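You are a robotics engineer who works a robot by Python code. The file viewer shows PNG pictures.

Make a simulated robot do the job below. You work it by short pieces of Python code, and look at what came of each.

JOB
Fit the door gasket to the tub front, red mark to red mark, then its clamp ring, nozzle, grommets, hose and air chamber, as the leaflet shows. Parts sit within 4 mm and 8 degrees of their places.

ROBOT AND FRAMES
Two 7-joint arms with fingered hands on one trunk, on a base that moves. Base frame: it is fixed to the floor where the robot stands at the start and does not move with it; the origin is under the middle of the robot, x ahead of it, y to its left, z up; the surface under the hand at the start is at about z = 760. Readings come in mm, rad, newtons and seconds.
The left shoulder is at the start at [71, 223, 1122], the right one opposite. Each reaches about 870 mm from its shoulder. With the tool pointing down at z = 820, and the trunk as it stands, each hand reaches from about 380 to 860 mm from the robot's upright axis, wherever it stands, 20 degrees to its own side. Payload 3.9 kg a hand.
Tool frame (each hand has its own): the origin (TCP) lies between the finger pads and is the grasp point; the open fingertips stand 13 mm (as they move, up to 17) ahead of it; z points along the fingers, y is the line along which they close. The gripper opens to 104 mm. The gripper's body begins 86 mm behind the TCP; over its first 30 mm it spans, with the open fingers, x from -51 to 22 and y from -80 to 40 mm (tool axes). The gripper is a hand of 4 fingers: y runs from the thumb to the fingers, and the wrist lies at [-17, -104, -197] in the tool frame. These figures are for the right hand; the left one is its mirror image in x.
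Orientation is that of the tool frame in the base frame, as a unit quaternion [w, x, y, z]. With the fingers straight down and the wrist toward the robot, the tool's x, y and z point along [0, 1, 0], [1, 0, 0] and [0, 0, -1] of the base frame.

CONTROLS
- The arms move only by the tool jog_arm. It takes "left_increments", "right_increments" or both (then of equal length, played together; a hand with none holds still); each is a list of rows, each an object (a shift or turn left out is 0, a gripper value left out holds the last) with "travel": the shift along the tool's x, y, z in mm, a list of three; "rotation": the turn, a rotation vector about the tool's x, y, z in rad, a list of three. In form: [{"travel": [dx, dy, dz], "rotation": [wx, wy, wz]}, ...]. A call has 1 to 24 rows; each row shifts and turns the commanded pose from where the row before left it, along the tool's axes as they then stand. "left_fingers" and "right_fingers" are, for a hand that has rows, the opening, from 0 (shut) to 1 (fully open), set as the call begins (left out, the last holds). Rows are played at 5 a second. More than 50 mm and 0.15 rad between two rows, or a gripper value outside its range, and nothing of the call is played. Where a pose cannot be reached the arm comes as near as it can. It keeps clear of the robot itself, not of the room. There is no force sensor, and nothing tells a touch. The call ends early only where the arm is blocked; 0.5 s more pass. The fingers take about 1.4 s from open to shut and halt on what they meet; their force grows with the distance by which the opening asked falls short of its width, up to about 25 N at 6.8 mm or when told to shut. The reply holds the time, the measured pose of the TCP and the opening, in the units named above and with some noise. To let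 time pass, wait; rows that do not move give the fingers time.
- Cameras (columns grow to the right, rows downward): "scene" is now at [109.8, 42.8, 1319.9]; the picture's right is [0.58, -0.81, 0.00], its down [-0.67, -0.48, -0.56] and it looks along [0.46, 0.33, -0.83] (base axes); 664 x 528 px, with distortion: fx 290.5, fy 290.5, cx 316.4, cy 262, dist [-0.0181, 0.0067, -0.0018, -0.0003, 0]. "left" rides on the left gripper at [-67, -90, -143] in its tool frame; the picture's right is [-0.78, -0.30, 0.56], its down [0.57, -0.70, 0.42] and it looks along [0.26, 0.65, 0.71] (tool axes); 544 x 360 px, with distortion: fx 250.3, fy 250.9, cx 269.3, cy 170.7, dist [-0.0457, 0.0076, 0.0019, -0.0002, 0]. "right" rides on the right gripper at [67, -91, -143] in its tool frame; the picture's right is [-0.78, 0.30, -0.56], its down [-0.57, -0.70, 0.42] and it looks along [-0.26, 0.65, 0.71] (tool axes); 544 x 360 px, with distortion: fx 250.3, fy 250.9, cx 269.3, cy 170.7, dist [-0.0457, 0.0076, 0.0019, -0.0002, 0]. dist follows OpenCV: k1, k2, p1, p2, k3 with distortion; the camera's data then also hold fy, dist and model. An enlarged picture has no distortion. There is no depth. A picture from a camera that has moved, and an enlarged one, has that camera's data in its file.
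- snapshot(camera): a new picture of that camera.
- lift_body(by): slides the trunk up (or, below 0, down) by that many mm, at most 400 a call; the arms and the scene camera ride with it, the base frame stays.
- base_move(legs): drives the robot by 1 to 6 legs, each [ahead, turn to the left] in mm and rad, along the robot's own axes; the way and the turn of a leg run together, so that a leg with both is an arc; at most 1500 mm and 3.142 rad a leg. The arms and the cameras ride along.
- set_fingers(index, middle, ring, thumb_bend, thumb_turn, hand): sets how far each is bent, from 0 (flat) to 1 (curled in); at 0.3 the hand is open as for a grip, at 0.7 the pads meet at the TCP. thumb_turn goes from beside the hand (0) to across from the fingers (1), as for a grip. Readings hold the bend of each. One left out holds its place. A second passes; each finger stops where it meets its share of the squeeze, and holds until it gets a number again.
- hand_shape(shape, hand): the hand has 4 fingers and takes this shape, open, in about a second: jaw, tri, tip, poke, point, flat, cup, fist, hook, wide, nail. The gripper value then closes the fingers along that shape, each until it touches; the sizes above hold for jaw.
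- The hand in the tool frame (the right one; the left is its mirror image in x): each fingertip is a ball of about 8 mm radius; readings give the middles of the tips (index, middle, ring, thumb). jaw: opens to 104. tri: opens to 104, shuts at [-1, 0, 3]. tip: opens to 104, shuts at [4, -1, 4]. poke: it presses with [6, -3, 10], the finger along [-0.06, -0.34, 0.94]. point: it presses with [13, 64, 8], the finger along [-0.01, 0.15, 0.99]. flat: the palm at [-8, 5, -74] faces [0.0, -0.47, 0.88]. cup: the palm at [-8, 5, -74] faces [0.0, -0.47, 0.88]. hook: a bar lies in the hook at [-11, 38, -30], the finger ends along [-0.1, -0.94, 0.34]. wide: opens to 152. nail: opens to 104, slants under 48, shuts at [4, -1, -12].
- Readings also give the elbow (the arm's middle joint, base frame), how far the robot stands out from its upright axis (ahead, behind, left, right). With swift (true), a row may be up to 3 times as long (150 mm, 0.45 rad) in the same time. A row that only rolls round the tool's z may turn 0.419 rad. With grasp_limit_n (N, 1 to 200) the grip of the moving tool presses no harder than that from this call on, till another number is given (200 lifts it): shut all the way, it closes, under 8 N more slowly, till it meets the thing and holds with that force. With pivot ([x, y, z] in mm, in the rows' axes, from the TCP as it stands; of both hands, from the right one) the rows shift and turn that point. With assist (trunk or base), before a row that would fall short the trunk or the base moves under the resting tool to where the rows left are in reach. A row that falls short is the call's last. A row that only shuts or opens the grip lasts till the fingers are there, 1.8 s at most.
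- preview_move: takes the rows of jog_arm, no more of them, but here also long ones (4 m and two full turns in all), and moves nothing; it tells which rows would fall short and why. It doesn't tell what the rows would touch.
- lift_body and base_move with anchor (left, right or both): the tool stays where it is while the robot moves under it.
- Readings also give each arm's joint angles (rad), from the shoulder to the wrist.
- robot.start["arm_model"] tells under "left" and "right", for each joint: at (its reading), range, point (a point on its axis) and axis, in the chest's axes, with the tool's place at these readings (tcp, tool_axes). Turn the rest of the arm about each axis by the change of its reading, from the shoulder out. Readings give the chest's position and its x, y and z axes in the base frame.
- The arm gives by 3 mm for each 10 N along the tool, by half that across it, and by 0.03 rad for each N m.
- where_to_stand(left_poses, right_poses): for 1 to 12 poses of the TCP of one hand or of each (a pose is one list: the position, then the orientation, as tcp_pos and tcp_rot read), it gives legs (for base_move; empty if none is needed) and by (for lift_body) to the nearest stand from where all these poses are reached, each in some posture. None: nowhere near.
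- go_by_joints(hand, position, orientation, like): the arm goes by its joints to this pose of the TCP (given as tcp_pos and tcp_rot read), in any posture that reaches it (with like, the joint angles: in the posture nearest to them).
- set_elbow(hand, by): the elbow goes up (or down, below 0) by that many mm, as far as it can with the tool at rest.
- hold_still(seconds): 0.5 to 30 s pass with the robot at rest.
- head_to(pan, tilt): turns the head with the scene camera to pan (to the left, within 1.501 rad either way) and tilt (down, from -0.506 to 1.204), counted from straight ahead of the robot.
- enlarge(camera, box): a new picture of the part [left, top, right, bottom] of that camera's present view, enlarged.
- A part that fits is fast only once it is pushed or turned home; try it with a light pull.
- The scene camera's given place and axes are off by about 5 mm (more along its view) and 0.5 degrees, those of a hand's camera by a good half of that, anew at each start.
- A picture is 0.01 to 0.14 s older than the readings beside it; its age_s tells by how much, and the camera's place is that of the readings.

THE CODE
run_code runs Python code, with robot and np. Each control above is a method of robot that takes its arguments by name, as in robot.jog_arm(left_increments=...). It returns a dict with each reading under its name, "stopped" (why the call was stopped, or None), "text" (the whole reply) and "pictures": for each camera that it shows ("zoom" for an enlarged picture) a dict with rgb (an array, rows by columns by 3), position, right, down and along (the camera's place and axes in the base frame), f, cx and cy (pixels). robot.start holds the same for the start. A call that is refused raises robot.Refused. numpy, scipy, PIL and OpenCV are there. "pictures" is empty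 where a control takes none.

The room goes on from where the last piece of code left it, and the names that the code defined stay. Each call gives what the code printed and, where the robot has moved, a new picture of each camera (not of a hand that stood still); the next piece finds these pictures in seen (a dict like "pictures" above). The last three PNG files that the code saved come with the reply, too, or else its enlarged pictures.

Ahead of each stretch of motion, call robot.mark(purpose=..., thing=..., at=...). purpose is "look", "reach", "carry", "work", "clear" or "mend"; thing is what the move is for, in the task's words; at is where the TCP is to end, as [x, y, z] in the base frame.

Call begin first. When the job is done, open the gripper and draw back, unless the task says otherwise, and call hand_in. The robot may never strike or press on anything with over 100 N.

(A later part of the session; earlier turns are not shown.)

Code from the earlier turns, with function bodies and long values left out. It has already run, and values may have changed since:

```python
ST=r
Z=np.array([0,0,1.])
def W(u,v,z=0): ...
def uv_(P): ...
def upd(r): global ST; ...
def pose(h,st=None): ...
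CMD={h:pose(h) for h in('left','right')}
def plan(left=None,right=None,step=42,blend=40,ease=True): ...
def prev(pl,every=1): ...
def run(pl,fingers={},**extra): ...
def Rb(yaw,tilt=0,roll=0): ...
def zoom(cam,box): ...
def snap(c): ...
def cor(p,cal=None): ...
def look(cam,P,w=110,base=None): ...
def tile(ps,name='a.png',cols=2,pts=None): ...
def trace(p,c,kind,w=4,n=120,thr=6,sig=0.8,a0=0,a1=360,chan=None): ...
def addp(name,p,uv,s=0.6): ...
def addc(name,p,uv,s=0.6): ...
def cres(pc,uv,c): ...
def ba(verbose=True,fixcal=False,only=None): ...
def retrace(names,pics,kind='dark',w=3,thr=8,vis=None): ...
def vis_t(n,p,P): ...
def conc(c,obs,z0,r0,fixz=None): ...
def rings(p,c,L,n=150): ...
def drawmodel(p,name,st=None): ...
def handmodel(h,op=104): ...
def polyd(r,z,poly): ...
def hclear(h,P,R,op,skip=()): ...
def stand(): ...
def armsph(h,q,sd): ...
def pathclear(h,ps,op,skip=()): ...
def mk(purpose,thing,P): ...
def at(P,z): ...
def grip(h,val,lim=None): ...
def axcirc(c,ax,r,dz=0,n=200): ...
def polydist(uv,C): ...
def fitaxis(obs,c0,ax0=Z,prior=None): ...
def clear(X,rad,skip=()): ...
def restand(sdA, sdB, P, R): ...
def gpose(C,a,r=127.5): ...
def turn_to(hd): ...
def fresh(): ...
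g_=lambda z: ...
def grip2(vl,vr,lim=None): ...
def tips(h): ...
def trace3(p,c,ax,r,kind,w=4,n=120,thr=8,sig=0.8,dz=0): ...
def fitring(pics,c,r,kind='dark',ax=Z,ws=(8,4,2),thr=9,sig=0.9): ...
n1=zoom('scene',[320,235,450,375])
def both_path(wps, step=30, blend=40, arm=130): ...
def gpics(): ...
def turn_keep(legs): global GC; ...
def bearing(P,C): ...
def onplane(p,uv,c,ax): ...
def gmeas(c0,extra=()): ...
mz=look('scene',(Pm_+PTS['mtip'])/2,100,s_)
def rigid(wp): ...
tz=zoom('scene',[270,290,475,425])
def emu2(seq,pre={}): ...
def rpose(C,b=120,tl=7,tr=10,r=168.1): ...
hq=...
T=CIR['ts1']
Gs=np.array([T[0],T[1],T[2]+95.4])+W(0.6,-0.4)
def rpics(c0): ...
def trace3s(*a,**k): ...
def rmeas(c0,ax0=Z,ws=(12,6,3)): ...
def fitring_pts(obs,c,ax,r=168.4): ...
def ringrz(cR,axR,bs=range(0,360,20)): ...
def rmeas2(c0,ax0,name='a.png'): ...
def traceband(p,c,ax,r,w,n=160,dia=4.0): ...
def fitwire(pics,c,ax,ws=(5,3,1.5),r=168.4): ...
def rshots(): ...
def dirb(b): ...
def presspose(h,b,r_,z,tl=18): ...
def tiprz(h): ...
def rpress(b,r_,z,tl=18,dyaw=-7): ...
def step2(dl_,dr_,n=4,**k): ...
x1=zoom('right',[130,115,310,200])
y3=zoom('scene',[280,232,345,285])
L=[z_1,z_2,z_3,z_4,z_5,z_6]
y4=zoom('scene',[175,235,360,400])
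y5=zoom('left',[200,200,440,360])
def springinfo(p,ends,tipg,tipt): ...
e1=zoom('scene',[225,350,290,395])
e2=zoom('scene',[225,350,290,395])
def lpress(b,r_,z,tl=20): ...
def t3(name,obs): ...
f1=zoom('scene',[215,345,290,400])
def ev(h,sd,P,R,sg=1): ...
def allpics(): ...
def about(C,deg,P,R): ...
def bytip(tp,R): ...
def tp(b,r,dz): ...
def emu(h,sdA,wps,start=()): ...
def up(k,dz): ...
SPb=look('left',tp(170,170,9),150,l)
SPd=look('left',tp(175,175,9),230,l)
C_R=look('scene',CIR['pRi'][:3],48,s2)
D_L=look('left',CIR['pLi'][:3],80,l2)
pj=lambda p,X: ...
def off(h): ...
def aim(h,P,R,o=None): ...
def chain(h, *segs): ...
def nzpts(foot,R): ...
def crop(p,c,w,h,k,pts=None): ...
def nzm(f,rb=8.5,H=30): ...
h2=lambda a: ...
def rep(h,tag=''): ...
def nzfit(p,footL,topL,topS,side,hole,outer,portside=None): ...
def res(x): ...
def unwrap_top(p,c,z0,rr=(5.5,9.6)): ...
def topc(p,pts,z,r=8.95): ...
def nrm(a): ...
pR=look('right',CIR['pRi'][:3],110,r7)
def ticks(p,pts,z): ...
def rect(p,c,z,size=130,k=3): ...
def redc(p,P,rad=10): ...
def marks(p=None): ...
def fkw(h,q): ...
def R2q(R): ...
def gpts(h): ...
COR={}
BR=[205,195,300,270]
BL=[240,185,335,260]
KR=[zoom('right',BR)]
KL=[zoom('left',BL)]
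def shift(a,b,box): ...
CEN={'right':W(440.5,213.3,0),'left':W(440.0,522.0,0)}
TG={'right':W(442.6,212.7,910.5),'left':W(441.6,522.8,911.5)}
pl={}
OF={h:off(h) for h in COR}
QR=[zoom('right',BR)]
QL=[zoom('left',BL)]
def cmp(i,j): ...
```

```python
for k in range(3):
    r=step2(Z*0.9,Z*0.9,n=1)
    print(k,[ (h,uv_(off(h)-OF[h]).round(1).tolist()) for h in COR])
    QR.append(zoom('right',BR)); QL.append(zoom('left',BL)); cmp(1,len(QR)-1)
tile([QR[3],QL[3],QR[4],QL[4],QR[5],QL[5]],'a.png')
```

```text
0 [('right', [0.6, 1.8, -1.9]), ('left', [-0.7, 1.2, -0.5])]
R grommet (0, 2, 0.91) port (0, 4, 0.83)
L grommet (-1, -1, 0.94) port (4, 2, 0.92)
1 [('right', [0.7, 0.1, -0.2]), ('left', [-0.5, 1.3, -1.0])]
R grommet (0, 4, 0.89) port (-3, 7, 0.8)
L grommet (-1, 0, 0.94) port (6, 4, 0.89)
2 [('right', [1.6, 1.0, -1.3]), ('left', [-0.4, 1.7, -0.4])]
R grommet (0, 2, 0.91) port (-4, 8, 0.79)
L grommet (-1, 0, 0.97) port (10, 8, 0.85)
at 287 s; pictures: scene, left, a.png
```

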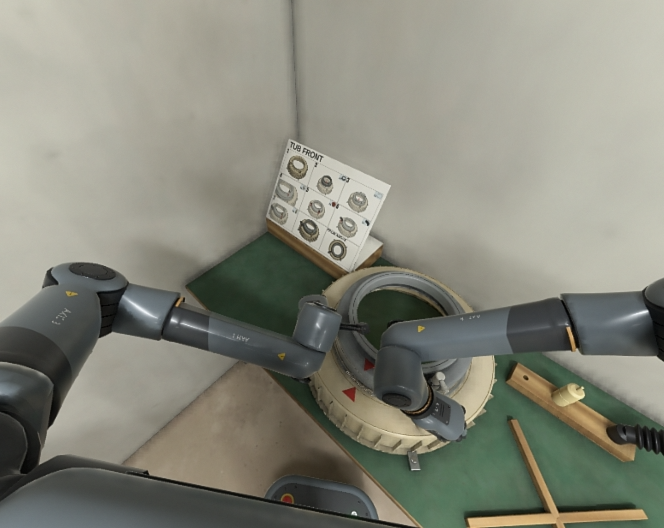

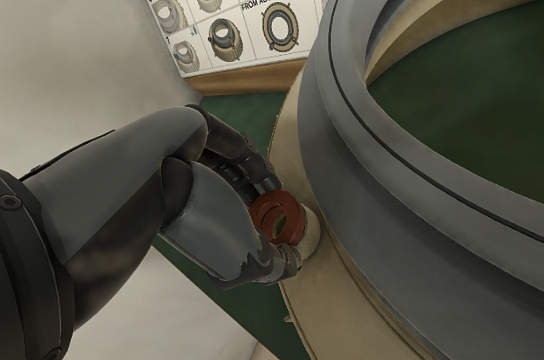

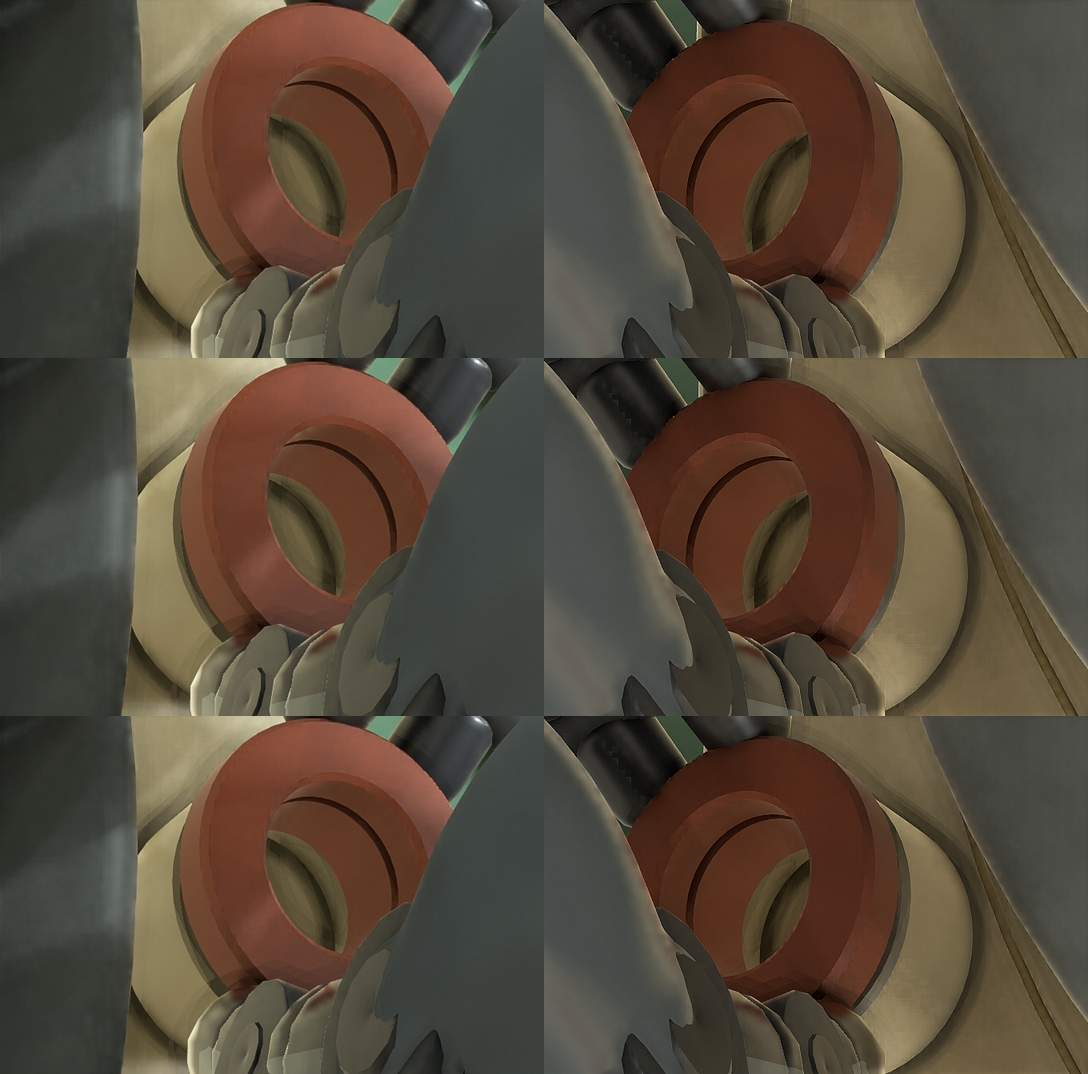

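```python
for nm,p in(('n1',n1),('mz',mz),('tz',tz),('hq0',hq[0])):
    st=p['st']
    for h in('left','right'):
        P,R=pose(h,st); y=uv_(R[:,1]); z=uv_(R[:,2]); X=np.array(st[h+'_fingertips'])@R.T+P
        print(nm,h,st[h+'_shape'],'b',round(bearing(P,Gs)%360),'yaw',round(np.degrees(np.arctan2(y[1],y[0]))),'zdir',z.round(2),'tips r',np.hypot(*(X[:,:2]-Gs[:2]).T).round(1),'z',(X[:,2]-T[2]).round(1),np.round(st[h+'_fingertips']).astype(int).tolist())
```

```text
n1 left jaw b 116 yaw 25 zdir [ 0.01  0.   -1.  ] tips r [442.9 461.6 481.5 450.8] z [-44.6 -43.7 -39.8 -41.5] [[-8, 9, 4], [11, 11, 4], [30, 15, 0], [-1, -16, 1]]
n1 right jaw b 87 yaw 25 zdir [-0. -0. -1.] tips r [519.5 504.3 488.  502.4] z [-39.2 -38.2 -36.1 -38.2] [[7, 4, 4], [-12, 7, 2], [-30, 7, 0], [0, -20, 3]]
mz left jaw b 78 yaw -102 zdir [-0.01 -0.01 -1.  ] tips r [116.4 114.8 114.  140.1] z [122.4 123.  125.5 125.7] [[-7, 7, 4], [11, 10, 3], [31, 15, 1], [1, -16, 0]]
mz right jaw b 258 yaw -101 zdir [ 0.01 -0.01 -1.  ] tips r [130.1 131.4 135.9 104.9] z [126.6 125.8 128.9 127.3] [[8, 5, 4], [-11, 6, 4], [-30, 7, 1], [0, -20, 3]]
tz left jaw b 81 yaw -100 zdir [ 0. -0. -1.] tips r [111.6 110.3 108.5 134.6] z [77.3 78.8 80.6 79.5] [[-7, 7, 4], [11, 9, 2], [31, 15, 1], [0, -16, 2]]
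tz right jaw b 259 yaw -100 zdir [ 0.01  0.   -1.  ] tips r [135.4 136.6 141.1 110. ] z [78.9 78.8 83.2 80.7] [[7, 5, 4], [-11, 6, 4], [-30, 7, 0], [0, -20, 3]]
hq0 left jaw b 81 yaw -100 zdir [-0.01 -0.01 -1.  ] tips r [111.6 110.7 108.4 135.1] z [77.8 78.6 80.9 80.9] [[-7, 7, 4], [11, 8, 3], [31, 15, 1], [0, -16, 1]]
hq0 right jaw b 260 yaw -100 zdir [-0. -0. -1.] tips r [134.6 135.5 139.6 109.1] z [79.9 79.9 83.3 81.6] [[7, 5, 4], [-11, 6, 4], [-30, 7, 1], [0, -20, 3]]
at 287 s; pictures: none, as the robot has not moved
```

```python
pl={h:[(CMD[h][0]-Z*z,CMD[h][1]) for z in(3.5,7,10.5,10.5,6)] for h in COR}
r=run(pl); r=grip2(0.5,0.5)
for h in COR: rep(h,h)
QR.append(zoom('right',BR)); QL.append(zoom('left',BL))
RLg=Rb(100); PLg=tp(100,125,87)
Pl0,Rl0=CMD['left']; P0,R0=CMD['right']; o=off('left')
wl=[(Pl0+Z*95,Rl0),(PLg+Z*45-o,RLg),(PLg-o,RLg)]
wr=[(P0+Z*108,R0)]
pl=plan(left=wl,right=wr,blend=18,step=36); print(len(pl['left']),prev(pl).split('\n')[0],pathclear('left',wl,50),hclear('left',PLg,RLg,50),pathclear('right',wr,50))
tile([QR[-1],QL[-1]],'a.png')
```

```text
right tcp [442.9 211.8 908. ] err [-1.5 -0.4  0.2] 0.004 w 51.6 [[10.7, 33.3, 4.3], [-10.9, 32.6, 4.2], [-29.5, -7.3, -54.9], [0.0, -34.9, 2.7]] None
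left tcp [442.4 523.  910.4] err [ 1.2 -0.2 -0.3] 0.004 w 51.8 [[-9.7, 32.4, 4.2], [10.6, 34.2, 4.0], [29.4, -7.3, -55.3], [-0.7, -34.9, 2.7]] None
13 every row is in reach 1.4 13.1644562362143 0.1
at 290 s; pictures: scene, right, left, a.png
```

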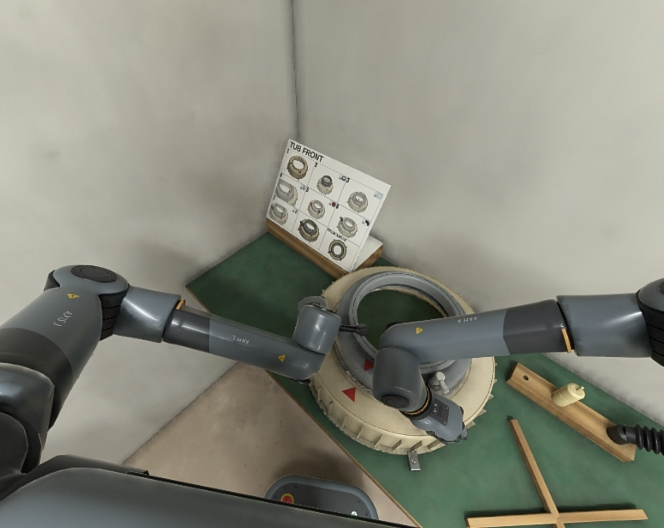

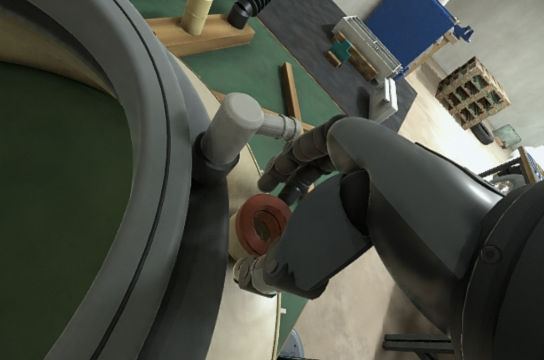

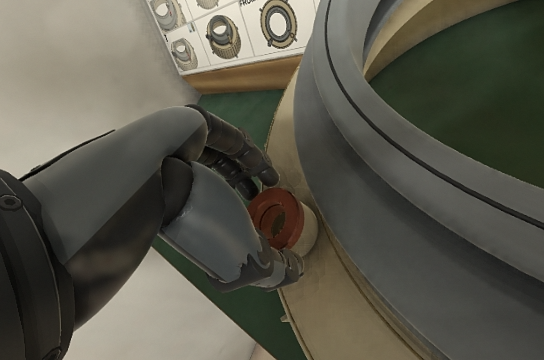

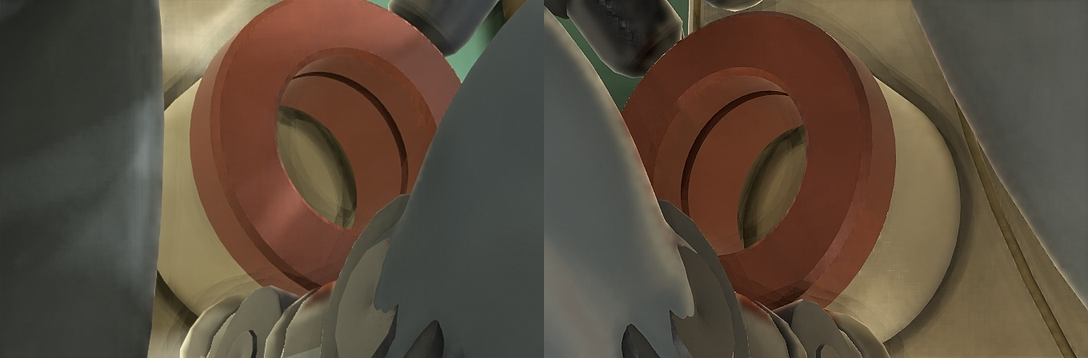

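```python
wr=[(P0+Z*105+W(-6,-8),R0),(W(500,110,1030),Rb(-50,0,0))]
pl=plan(left=wl,right=wr,blend=18,step=36); print(len(pl['left']),prev(pl).split('\n')[0],pathclear('left',wl,50,('pL',)),pathclear('right',wr,50,('pR',)))
mk('work','door gasket',PLg)
r=run(pl); rep('left'); rep('right'); print(np.round(tiprz('left'),1))
r=grip('left',0,12); rep('left','grip'); print(np.round(tiprz('left'),1)); oL=off('left')
z0=marks(); LA=[snap('left')]; RA=[snap('right')]
tile([LA[0],RA[0]],'a.png')
```

```text
13 every row is in reach 12.9 12.8
 tcp [557.7 490.8 965.6] err [-0.2 -0.7  0.6] 0.004 w 51.8 [[-9.7, 32.4, 4.2], [10.6, 34.2, 4.0], [29.8, -7.4, -53.7], [-0.7, -34.9, 2.7]] None
 tcp [ 497.7  112.3 1030.3] err [-2.3  2.3  0.3] 0.003 w 51.7 [[10.7, 33.3, 4.3], [-10.9, 33.9, 3.9], [-30.0, -7.3, -54.1], [0.0, -34.9, 2.7]] None
[[157.3 159.4 121.4  89.9]
 [ 83.7  84.  141.6  85.1]]
grip tcp [558.2 492.5 964.5] err [ 0.2  0.9 -0.5] 0.005 w 10.0 [[-8.4, 11.5, 5.0], [11.1, 10.4, 4.5], [29.8, -7.3, -59.6], [0.4, -16.7, 2.7]] None
[[138.  137.2 122.7 109.6]
 [ 81.8  82.3 146.3  84. ]]
marks diff [56.4  0.4] (seated, aligned: 56.6, 0.25)
at 295 s; pictures: scene, right, left, a.png
```

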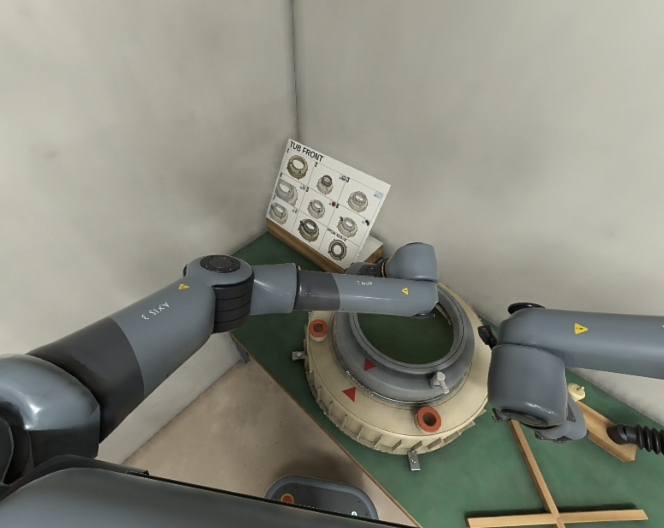

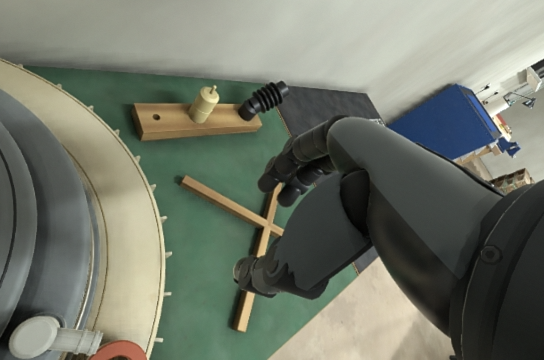

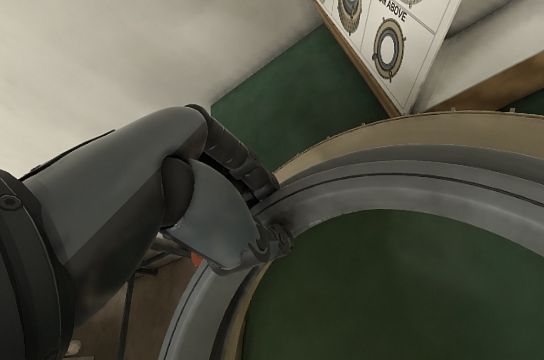

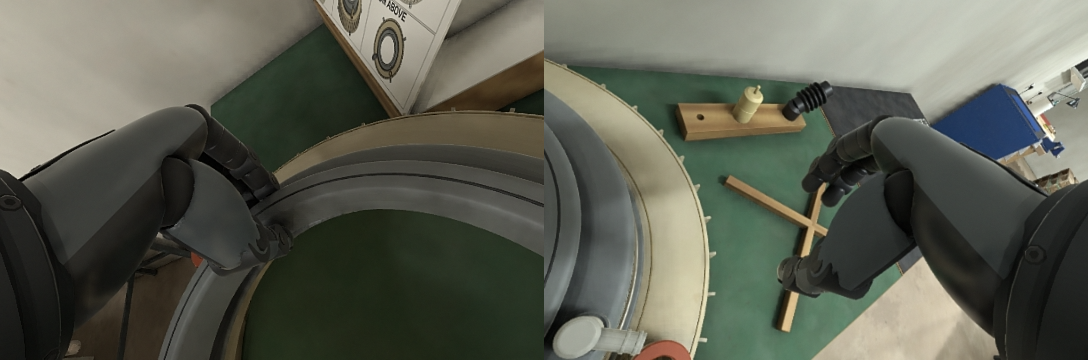

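```python
sb=snap('scene'); cpx=pj(sb,tp(135,160,45)); SB=[int(cpx[0]-28),int(cpx[1]-22),int(cpx[0]+28),int(cpx[1]+22)]
SZ_=[zoom('scene',SB)]; LZ=[zoom('left',[330,70,450,150])]
for k in range(3):
    r=step2(Z*1.7,None,n=1); SZ_.append(zoom('scene',SB)); LZ.append(zoom('left',[330,70,450,150]))
    print(k,uv_(off('left')-oL).round(1),np.round(ST['left_fingertips'],1).tolist())
tile(SZ_,'a.png'); tile(LZ,'b.png')
```

```text
0 [ 0.2  0.1 -1.4] [[-8.4, 11.5, 5.0], [11.1, 10.4, 4.5], [30.1, -6.1, -62.7], [0.4, -16.7, 2.7]]
1 [-0.  -0.9 -3.3] [[-8.4, 11.5, 5.0], [11.1, 10.4, 4.5], [30.1, -5.5, -64.4], [0.4, -16.7, 2.7]]
2 [ 0.  -0.8 -4.5] [[-8.4, 11.5, 5.0], [11.1, 10.4, 4.5], [30.1, -5.5, -64.4], [0.4, -16.7, 2.7]]
at 296 s; pictures: scene, a.png, b.png
```

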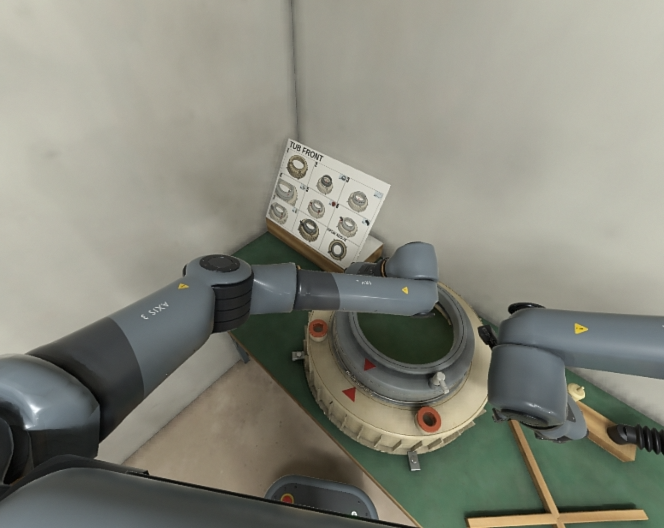

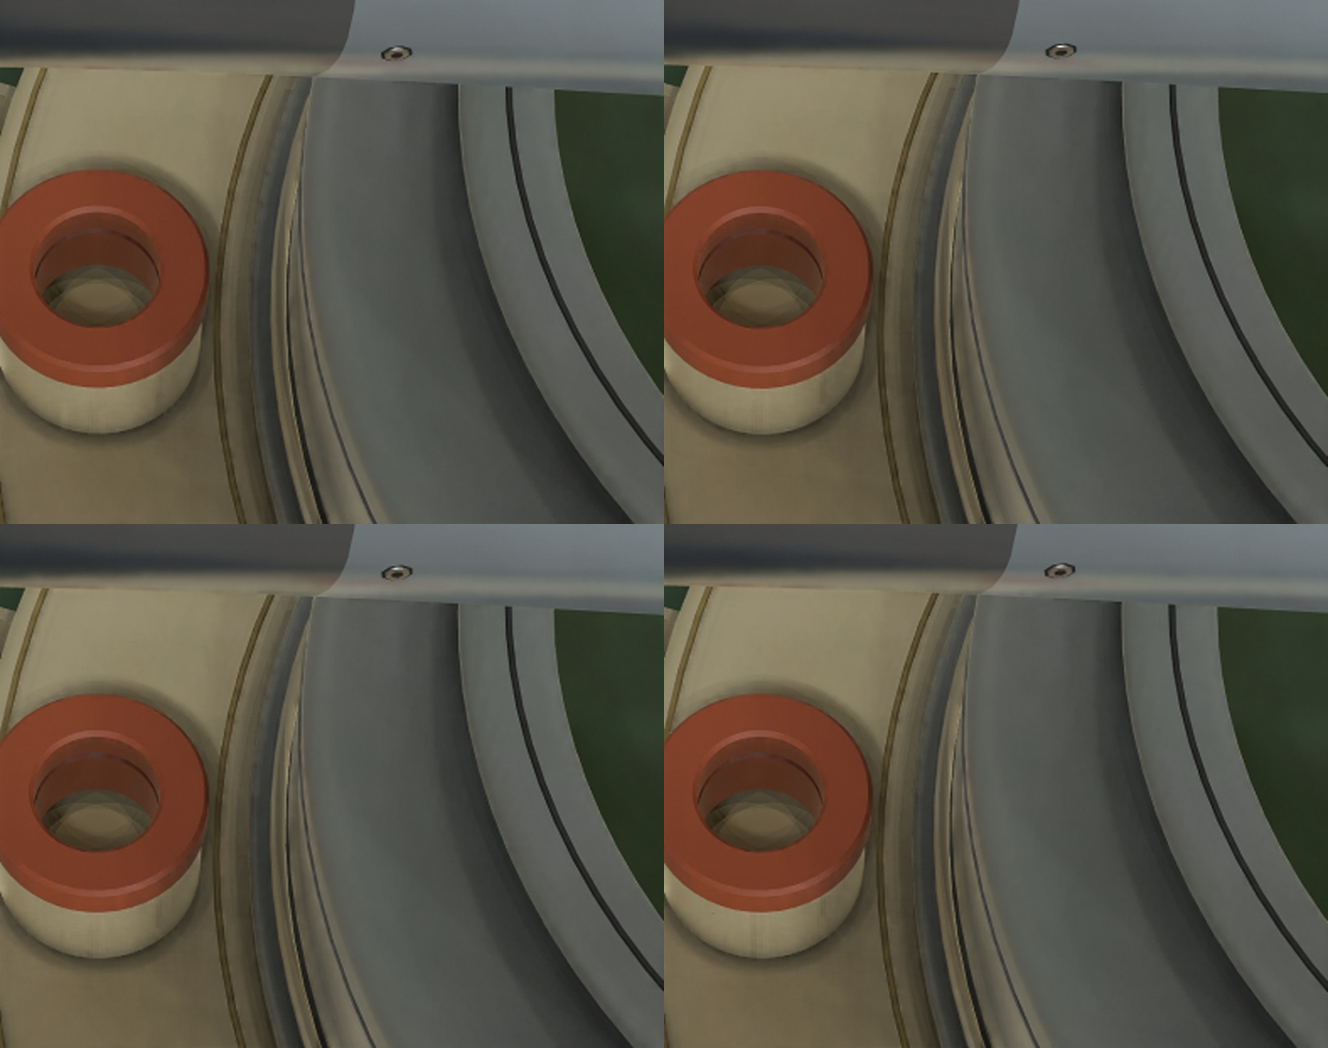

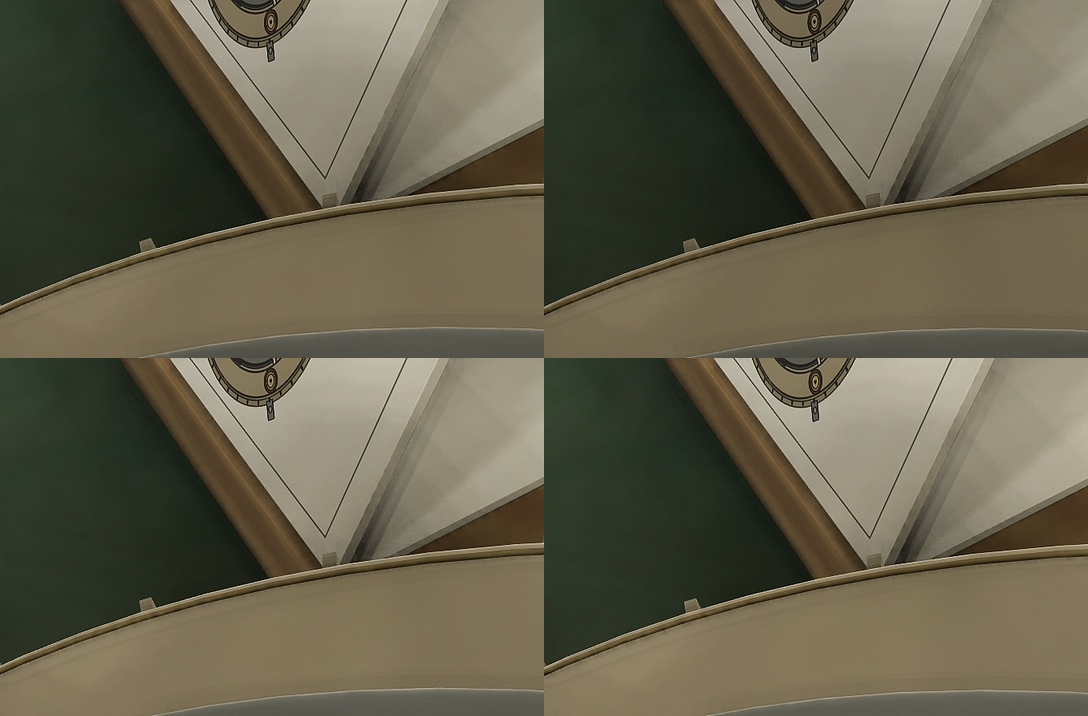

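```python
for nm,p in(('x1',x1),('y3',y3),('L0',L[0]),('y4',y4),('e1',e1),('e2',e2),('f1',f1),('SPd',SPd)):
    st=p['st']; o=[]
    for h in('left','right'):
        P,R=pose(h,st); y=uv_(R[:,1]); X=np.array(st[h+'_fingertips'])@R.T+P
        o.append(f"{h} yaw {np.degrees(np.arctan2(y[1],y[0])):.0f} tilt {np.degrees(np.arcsin(y[2])):.0f} "+' '.join(f"[b{bearing(x,Gs)%360:.0f} r{np.hypot(*(x-Gs)[:2]):.1f} z{x[2]-T[2]:.1f}]" for x in X[[0,1,3]]))
    print(nm,st['time'],' | '.join(o))
tile([y4,y5,e1,e2],'a.png'); tile([D_L,pR,SPb,C_R],'b.png')
```

```text
x1 129.3 left yaw -66 tilt 20 [b127 r62.4 z65.1] [b105 r60.2 z64.8] [b114 r174.3 z26.8] | right yaw -85 tilt -18 [b285 r175.0 z55.7] [b278 r175.7 z55.0] [b292 r62.9 z93.8]
y3 132.4 left yaw -66 tilt 20 [b127 r63.2 z65.0] [b105 r61.0 z64.6] [b115 r172.0 z27.1] | right yaw -32 tilt -18 [b339 r163.3 z83.8] [b331 r161.7 z83.1] [b351 r52.1 z122.4]
L0 144.6 left yaw -66 tilt 20 [b126 r65.6 z73.1] [b106 r63.4 z72.7] [b115 r173.8 z36.2] | right yaw -32 tilt -18 [b339 r172.2 z58.3] [b331 r171.9 z57.6] [b347 r60.2 z96.1]
y4 153.7 left yaw -66 tilt 19 [b127 r64.2 z53.5] [b106 r61.8 z53.2] [b114 r172.2 z16.6] | right yaw -32 tilt -17 [b339 r174.9 z18.9] [b331 r171.3 z18.3] [b347 r61.4 z56.7]
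e1 153.7 left yaw -66 tilt 19 [b127 r64.2 z53.5] [b106 r61.8 z53.2] [b114 r172.2 z16.6] | right yaw -32 tilt -17 [b339 r174.9 z18.9] [b331 r171.3 z18.3] [b347 r61.4 z56.7]
e2 158.8 left yaw -66 tilt 19 [b127 r65.6 z49.7] [b106 r63.1 z49.5] [b115 r175.4 z12.7] | right yaw -32 tilt -17 [b339 r172.4 z19.7] [b332 r170.4 z17.6] [b348 r60.8 z56.0]
f1 167.3 left yaw -22 tilt 20 [b167 r71.5 z54.0] [b148 r67.9 z54.7] [b158 r180.5 z15.9] | right yaw -32 tilt -18 [b339 r175.5 z118.8] [b331 r174.3 z116.4] [b347 r63.2 z156.1]
SPd 189.7 left yaw -20 tilt 20 [b187 r72.9 z56.3] [b168 r66.1 z54.1] [b166 r180.9 z16.6] | right yaw -70 tilt 0 [b301 r368.6 z67.7] [b297 r365.4 z67.9] [b301 r303.6 z68.9]
at 296 s; pictures: a.png, b.png
```

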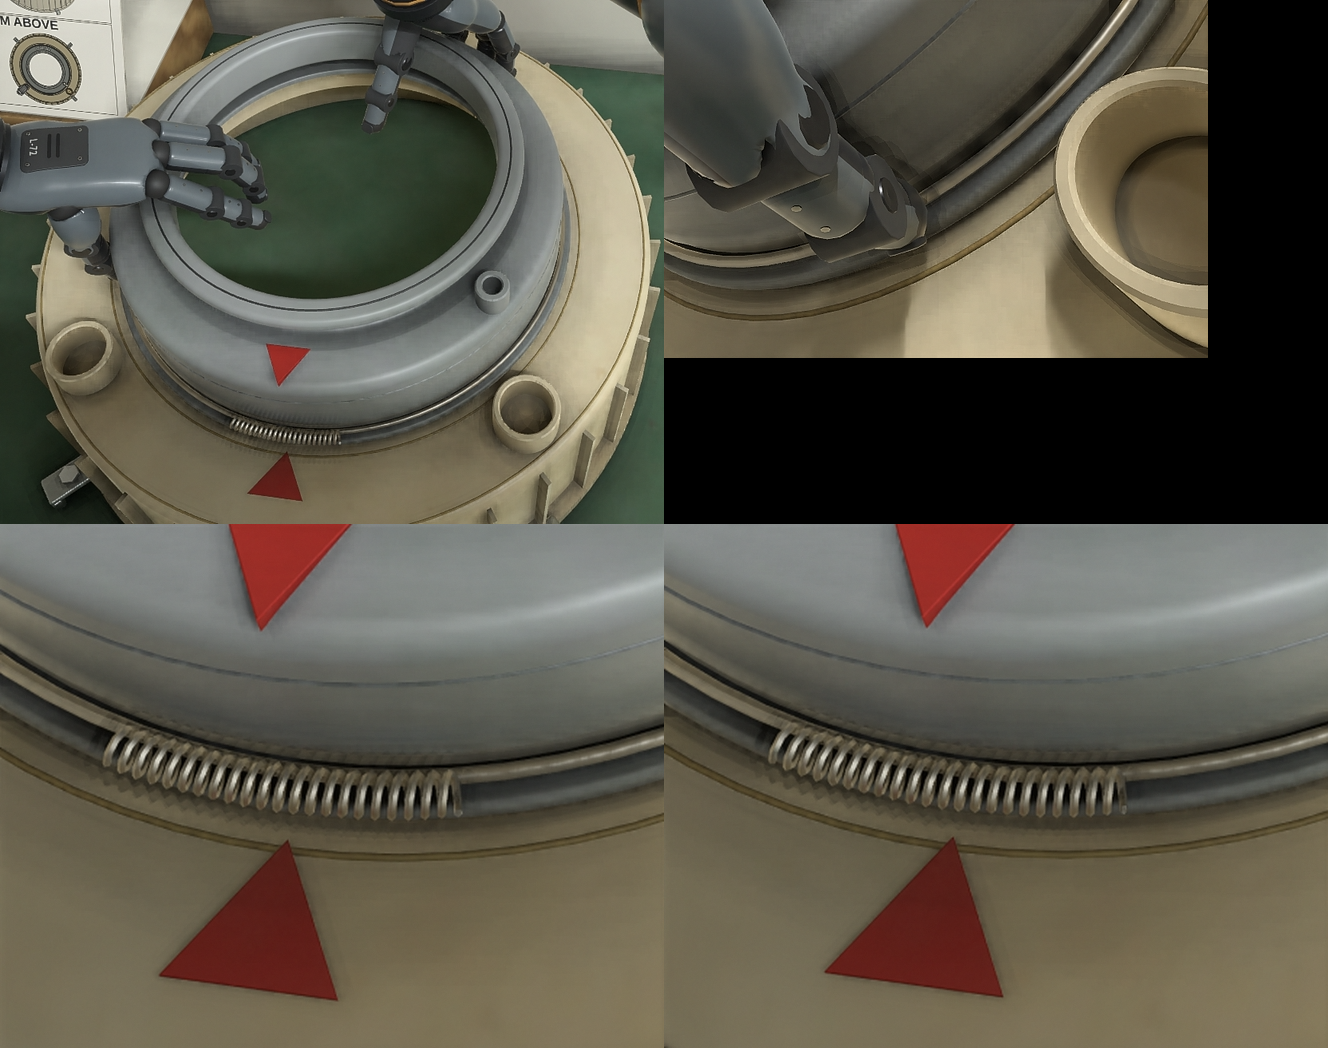

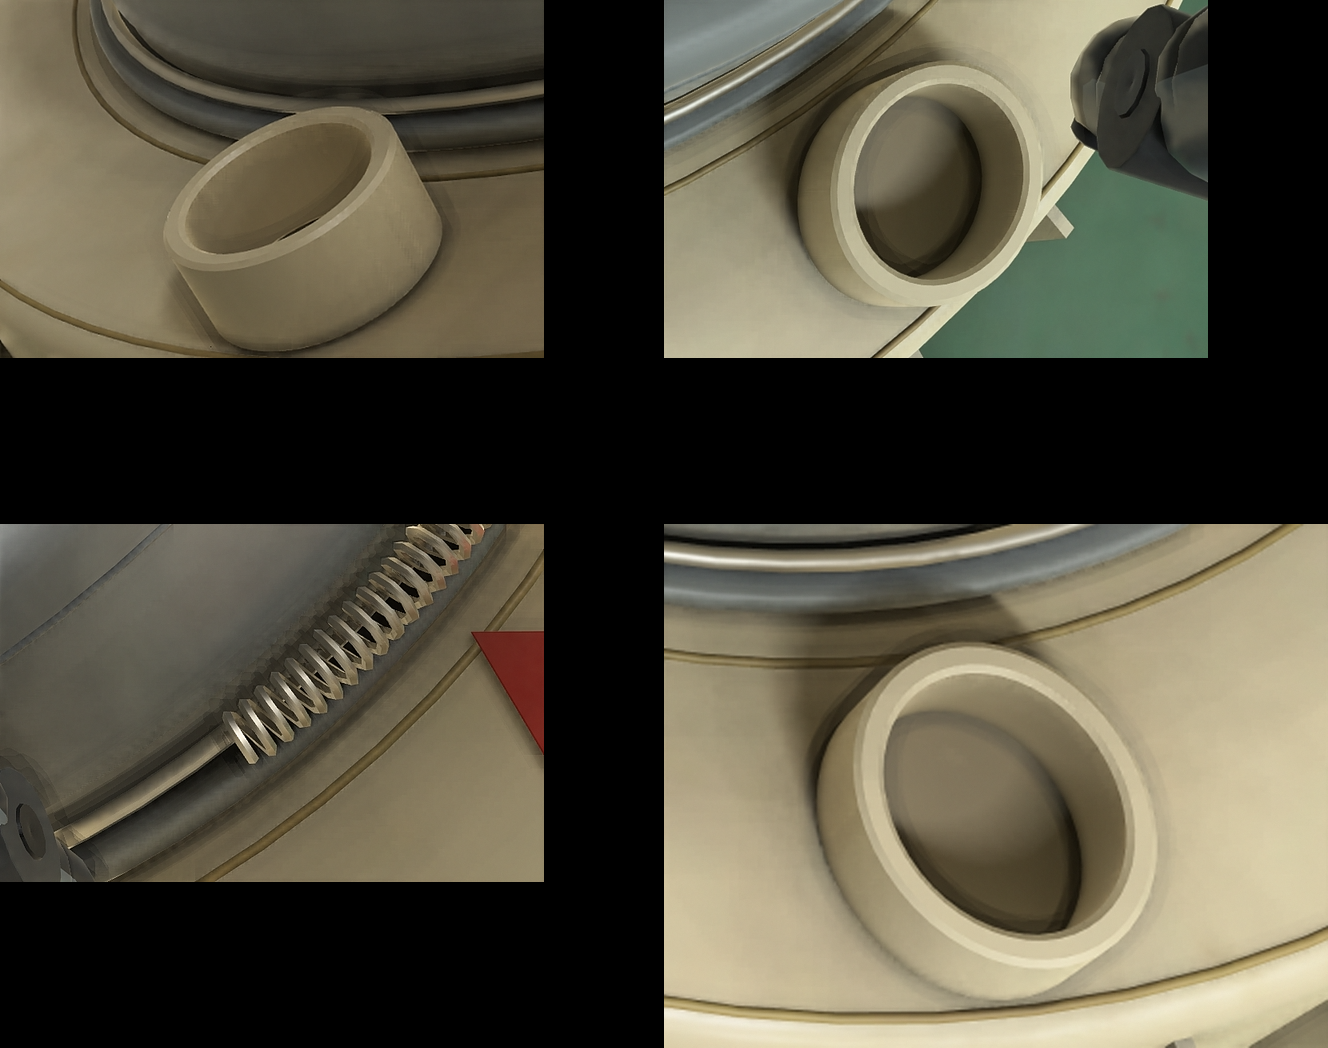

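```python
fm=np.array([0,59.7,3.7])
def ringpose(b,r,dz,tilt=-18): R=Rb(b,tilt); return (tp(b,r,dz)-R@fm,R)
bL,bR=100,280
for h,b in(('left',bL),('right',bR)):
    S=handmodel(h,104); keep=S[:,2]<-8
    for r_,dz in((180,100),(178,45),(171,30),(171,18)):
        P,R=ringpose(b,r_,dz); X=S[:,:3]@R.T+P; d=np.array([min(clear(X[i:i+1],S[i:i+1,3]).values()) for i in range(len(S))])
        i=np.argmin(np.where(keep,d,99)); print(h,r_,dz,round(d[i],1),S[i].round())
Pl0,Rl0=CMD['left']
wl=[(Pl0+Z*35,Rl0),ringpose(bL,180,100),ringpose(bL,177,48),ringpose(bL,171,30),ringpose(bL,171,10)]
wr=[ringpose(bR,195,135),ringpose(bR,180,100),ringpose(bR,177,48),ringpose(bR,171,30),ringpose(bR,171,10)]
print(prev(plan(left=wl,right=wr,blend=5,step=30)).split('\n')[0])
```

```text
left 180 100 50.3 [ 11.  63. -18.  10.]
left 178 45 15.4 [ 11.  63. -18.  10.]
left 171 30 4.5 [ 11.  63. -18.  10.]
left 171 18 4.5 [ 11.  63. -18.  10.]
right 180 100 50.3 [-11.  63. -18.  10.]
right 178 45 15.4 [-11.  63. -18.  10.]
right 171 30 4.5 [-11.  63. -18.  10.]
right 171 18 4.5 [-11.  63. -18.  10.]
every row is in reach
at 296 s; pictures: scene
```

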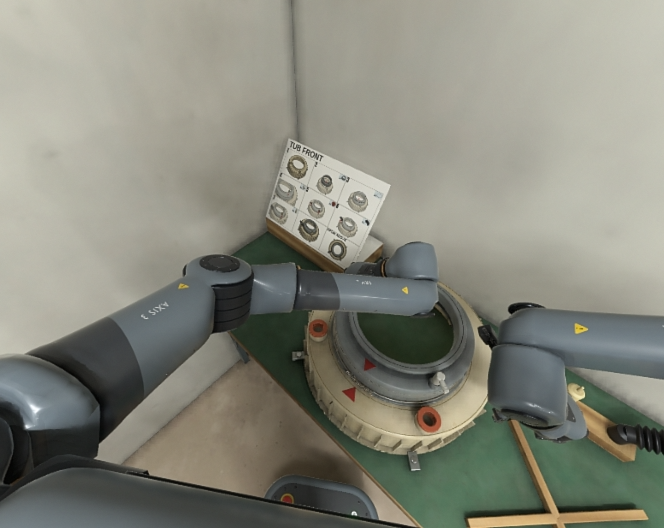

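```python
r=step2(-Z*5,None,n=2); r=grip('left',0.55,200)
Pl0,Rl0=CMD['left']
mk('reach','clamp ring',ringpose(bR,171,20)[0])
pl=plan(left=[(Pl0+Z*34,Rl0)],right=[(W(560,170,1020),Rb(-66,-9)),ringpose(bR,192,128)],blend=20); r=run(pl,{'right':1.0})
r=upd(robot.hand_shape(shape='jaw',hand='left')); r=upd(robot.hand_shape(shape='jaw',hand='right'))
oo={h:off(h) for h in COR}; ww={}
for h,b in(('left',bL),('right',bR)):
    ww[h]=[aim(h,*ringpose(b,182,92),oo[h]),aim(h,*ringpose(b,178,50),oo[h]),aim(h,*ringpose(b,174,32),oo[h])]
print(pathclear('left',ww['left'],104),pathclear('right',ww['right'],104))
r=run(plan(left=ww['left'],right=ww['right'],blend=10,step=30))
for h in COR: rep(h,h); print(np.round(tiprz(h),1).tolist(),[round(bearing(x,Gs)%360) for x in tips(h)])
```

```text
1.4 1.8
right tcp [601.  251.3 931.8] err [-1.6  1.5 -1.5] 0.002 w 96.6 [[12.1, 58.2, 3.7], [-11.3, 60.2, 4.7], [-34.4, 59.8, -0.4], [-0.1, -60.1, 0.7]] None
[[173.3, 174.8, 179.0, 61.2], [32.6, 31.0, 36.0, 71.9]] [284, 276, 269, 280]
left tcp [560.1 483.6 933. ] err [ 0.8 -2.6  0.6] 0.007 w 103.6 [[-12.3, 59.4, 2.3], [9.9, 60.2, 4.1], [34.8, 60.3, 0.4], [-0.6, -59.8, 0.7]] None
[[173.4, 173.6, 178.1, 60.1], [34.7, 32.9, 36.6, 73.0]] [96, 103, 111, 100]
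at 306 s; pictures: scene, right, left
```

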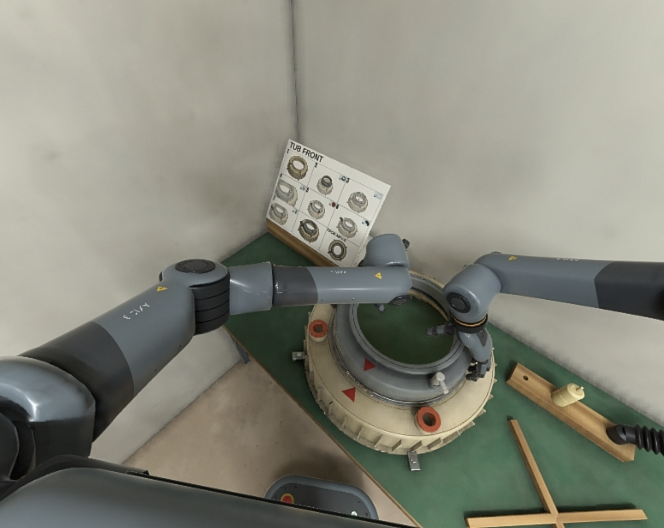

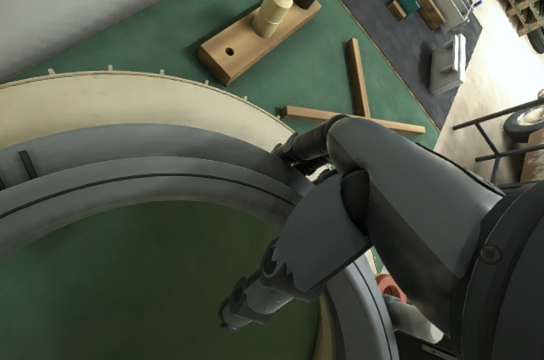

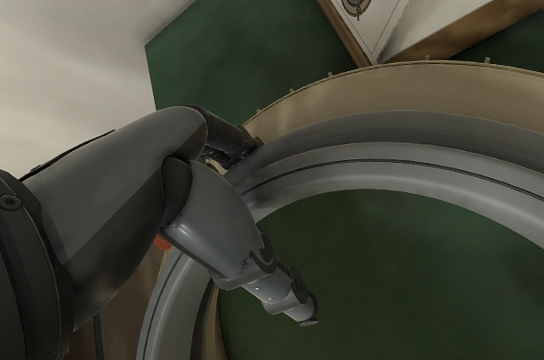

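```python
mk('work','clamp ring',ringpose(bR,171,18)[0])
z0=marks(); OF={h:off(h) for h in COR}; pl={}
for h,b,zt,dr in(('left',bL,33.5,3.2),('right',bR,31.5,3.6)):
    P0,R0=CMD[h]; d=-dirb(b)*dr; tot=zt-18.5+8.5
    pl[h]=[(P0+d-Z*z,R0) for z in(4,zt-22,zt-19,tot-6,tot-3,tot,tot,tot)]
r=run(pl)
for h in COR: rep(h,h); print('  d err',uv_(off(h)-OF[h]).round(1),np.round(tiprz(h),1).tolist())
z1=marks(); zr=look('scene',tp(280,172,15),60); zl=look('left',tp(100,172,15),120); tile([z0,z1,zr,zl],'a.png')
```

```text
marks diff [56.6  0.5] (seated, aligned: 56.6, 0.25)
right tcp [601.1 250.9 915.2] err [-0.8 -2.5  3.4] 0.005 w 95.9 [[12.1, 58.2, 3.7], [-11.3, 60.2, 4.7], [-34.4, 59.8, -0.4], [-0.1, -60.1, 0.7]] None
  d err [ 0.7 -4.   4.9] [[173.8, 175.3, 179.5, 61.6], [16.2, 14.5, 19.4, 55.2]]
left tcp [560.3 486.8 915.6] err [0.4 3.8 6.7] 0.033 w 102.1 [[-12.5, 56.7, 4.1], [10.9, 55.8, 4.7], [34.8, 60.3, 0.4], [-0.6, -59.8, 0.7]] None
  d err [-0.4  6.4  6.1] [[174.2, 173.0, 181.5, 62.8], [18.1, 17.9, 20.9, 53.8]]
marks diff [56.6  0.5] (seated, aligned: 56.6, 0.25)
at 314 s; pictures: scene, right, left, a.png
```

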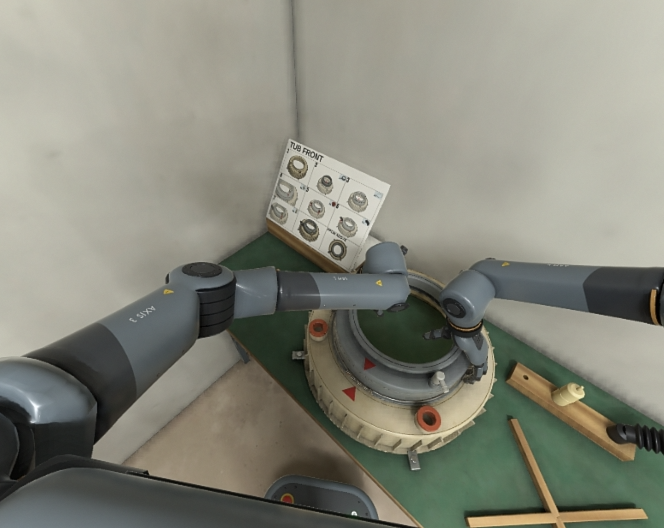

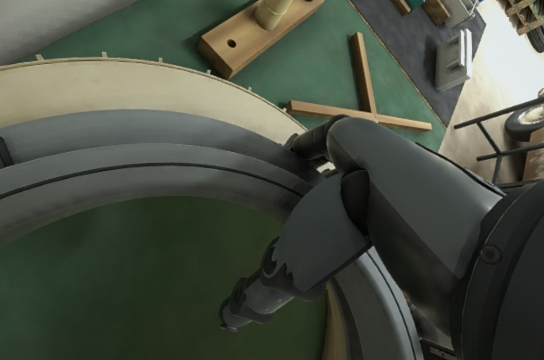

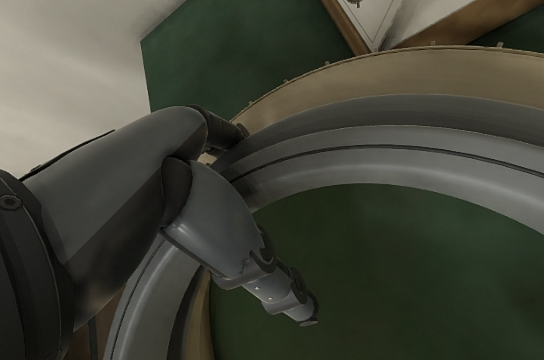

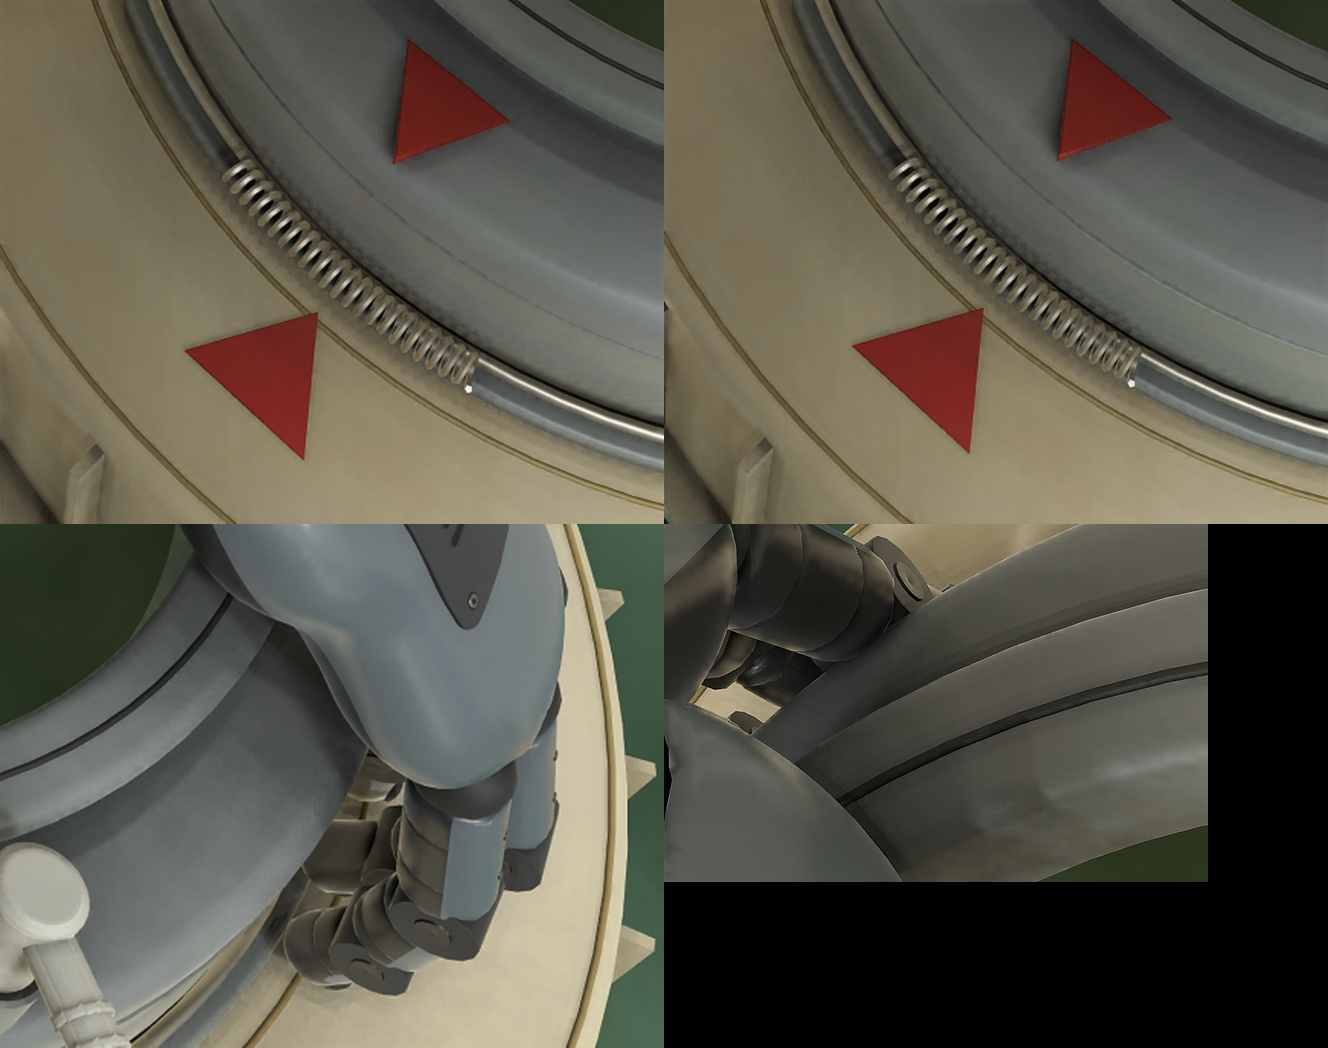

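```python
r=step2(-Z*3,-Z*4.5,n=3)
for h in COR: rep(h,h); print('  d err',uv_(off(h)-OF[h]).round(1),np.round(tiprz(h),1).tolist())
z1=marks(); zr=look('scene',tp(272,172,12),36); tile([z1,zr],'a.png')
```

```text
right tcp [600.2 249.9 913.3] err [-1.8 -3.5  6. ] 0.017 w 96.4 [[12.0, 60.2, 2.2], [-11.6, 59.1, 3.5], [-34.4, 59.8, -0.4], [-0.1, -60.1, 0.7]] None
  d err [-0.2 -5.   7.5] [[177.2, 175.8, 180.7, 62.3], [15.8, 14.8, 18.2, 52.5]]
left tcp [558.4 489.1 910.2] err [-1.5  6.1  4.3] 0.027 w 93.9 [[-11.5, 54.5, 4.4], [12.0, 57.6, 3.8], [34.8, 60.3, 0.4], [-0.6, -59.8, 0.7]] None
  d err [-2.3  8.7  3.7] [[174.3, 177.5, 184.1, 65.4], [12.8, 12.4, 14.8, 48.8]]
marks diff [56.7  0.5] (seated, aligned: 56.6, 0.25)
at 319 s; pictures: scene, left, a.png
```

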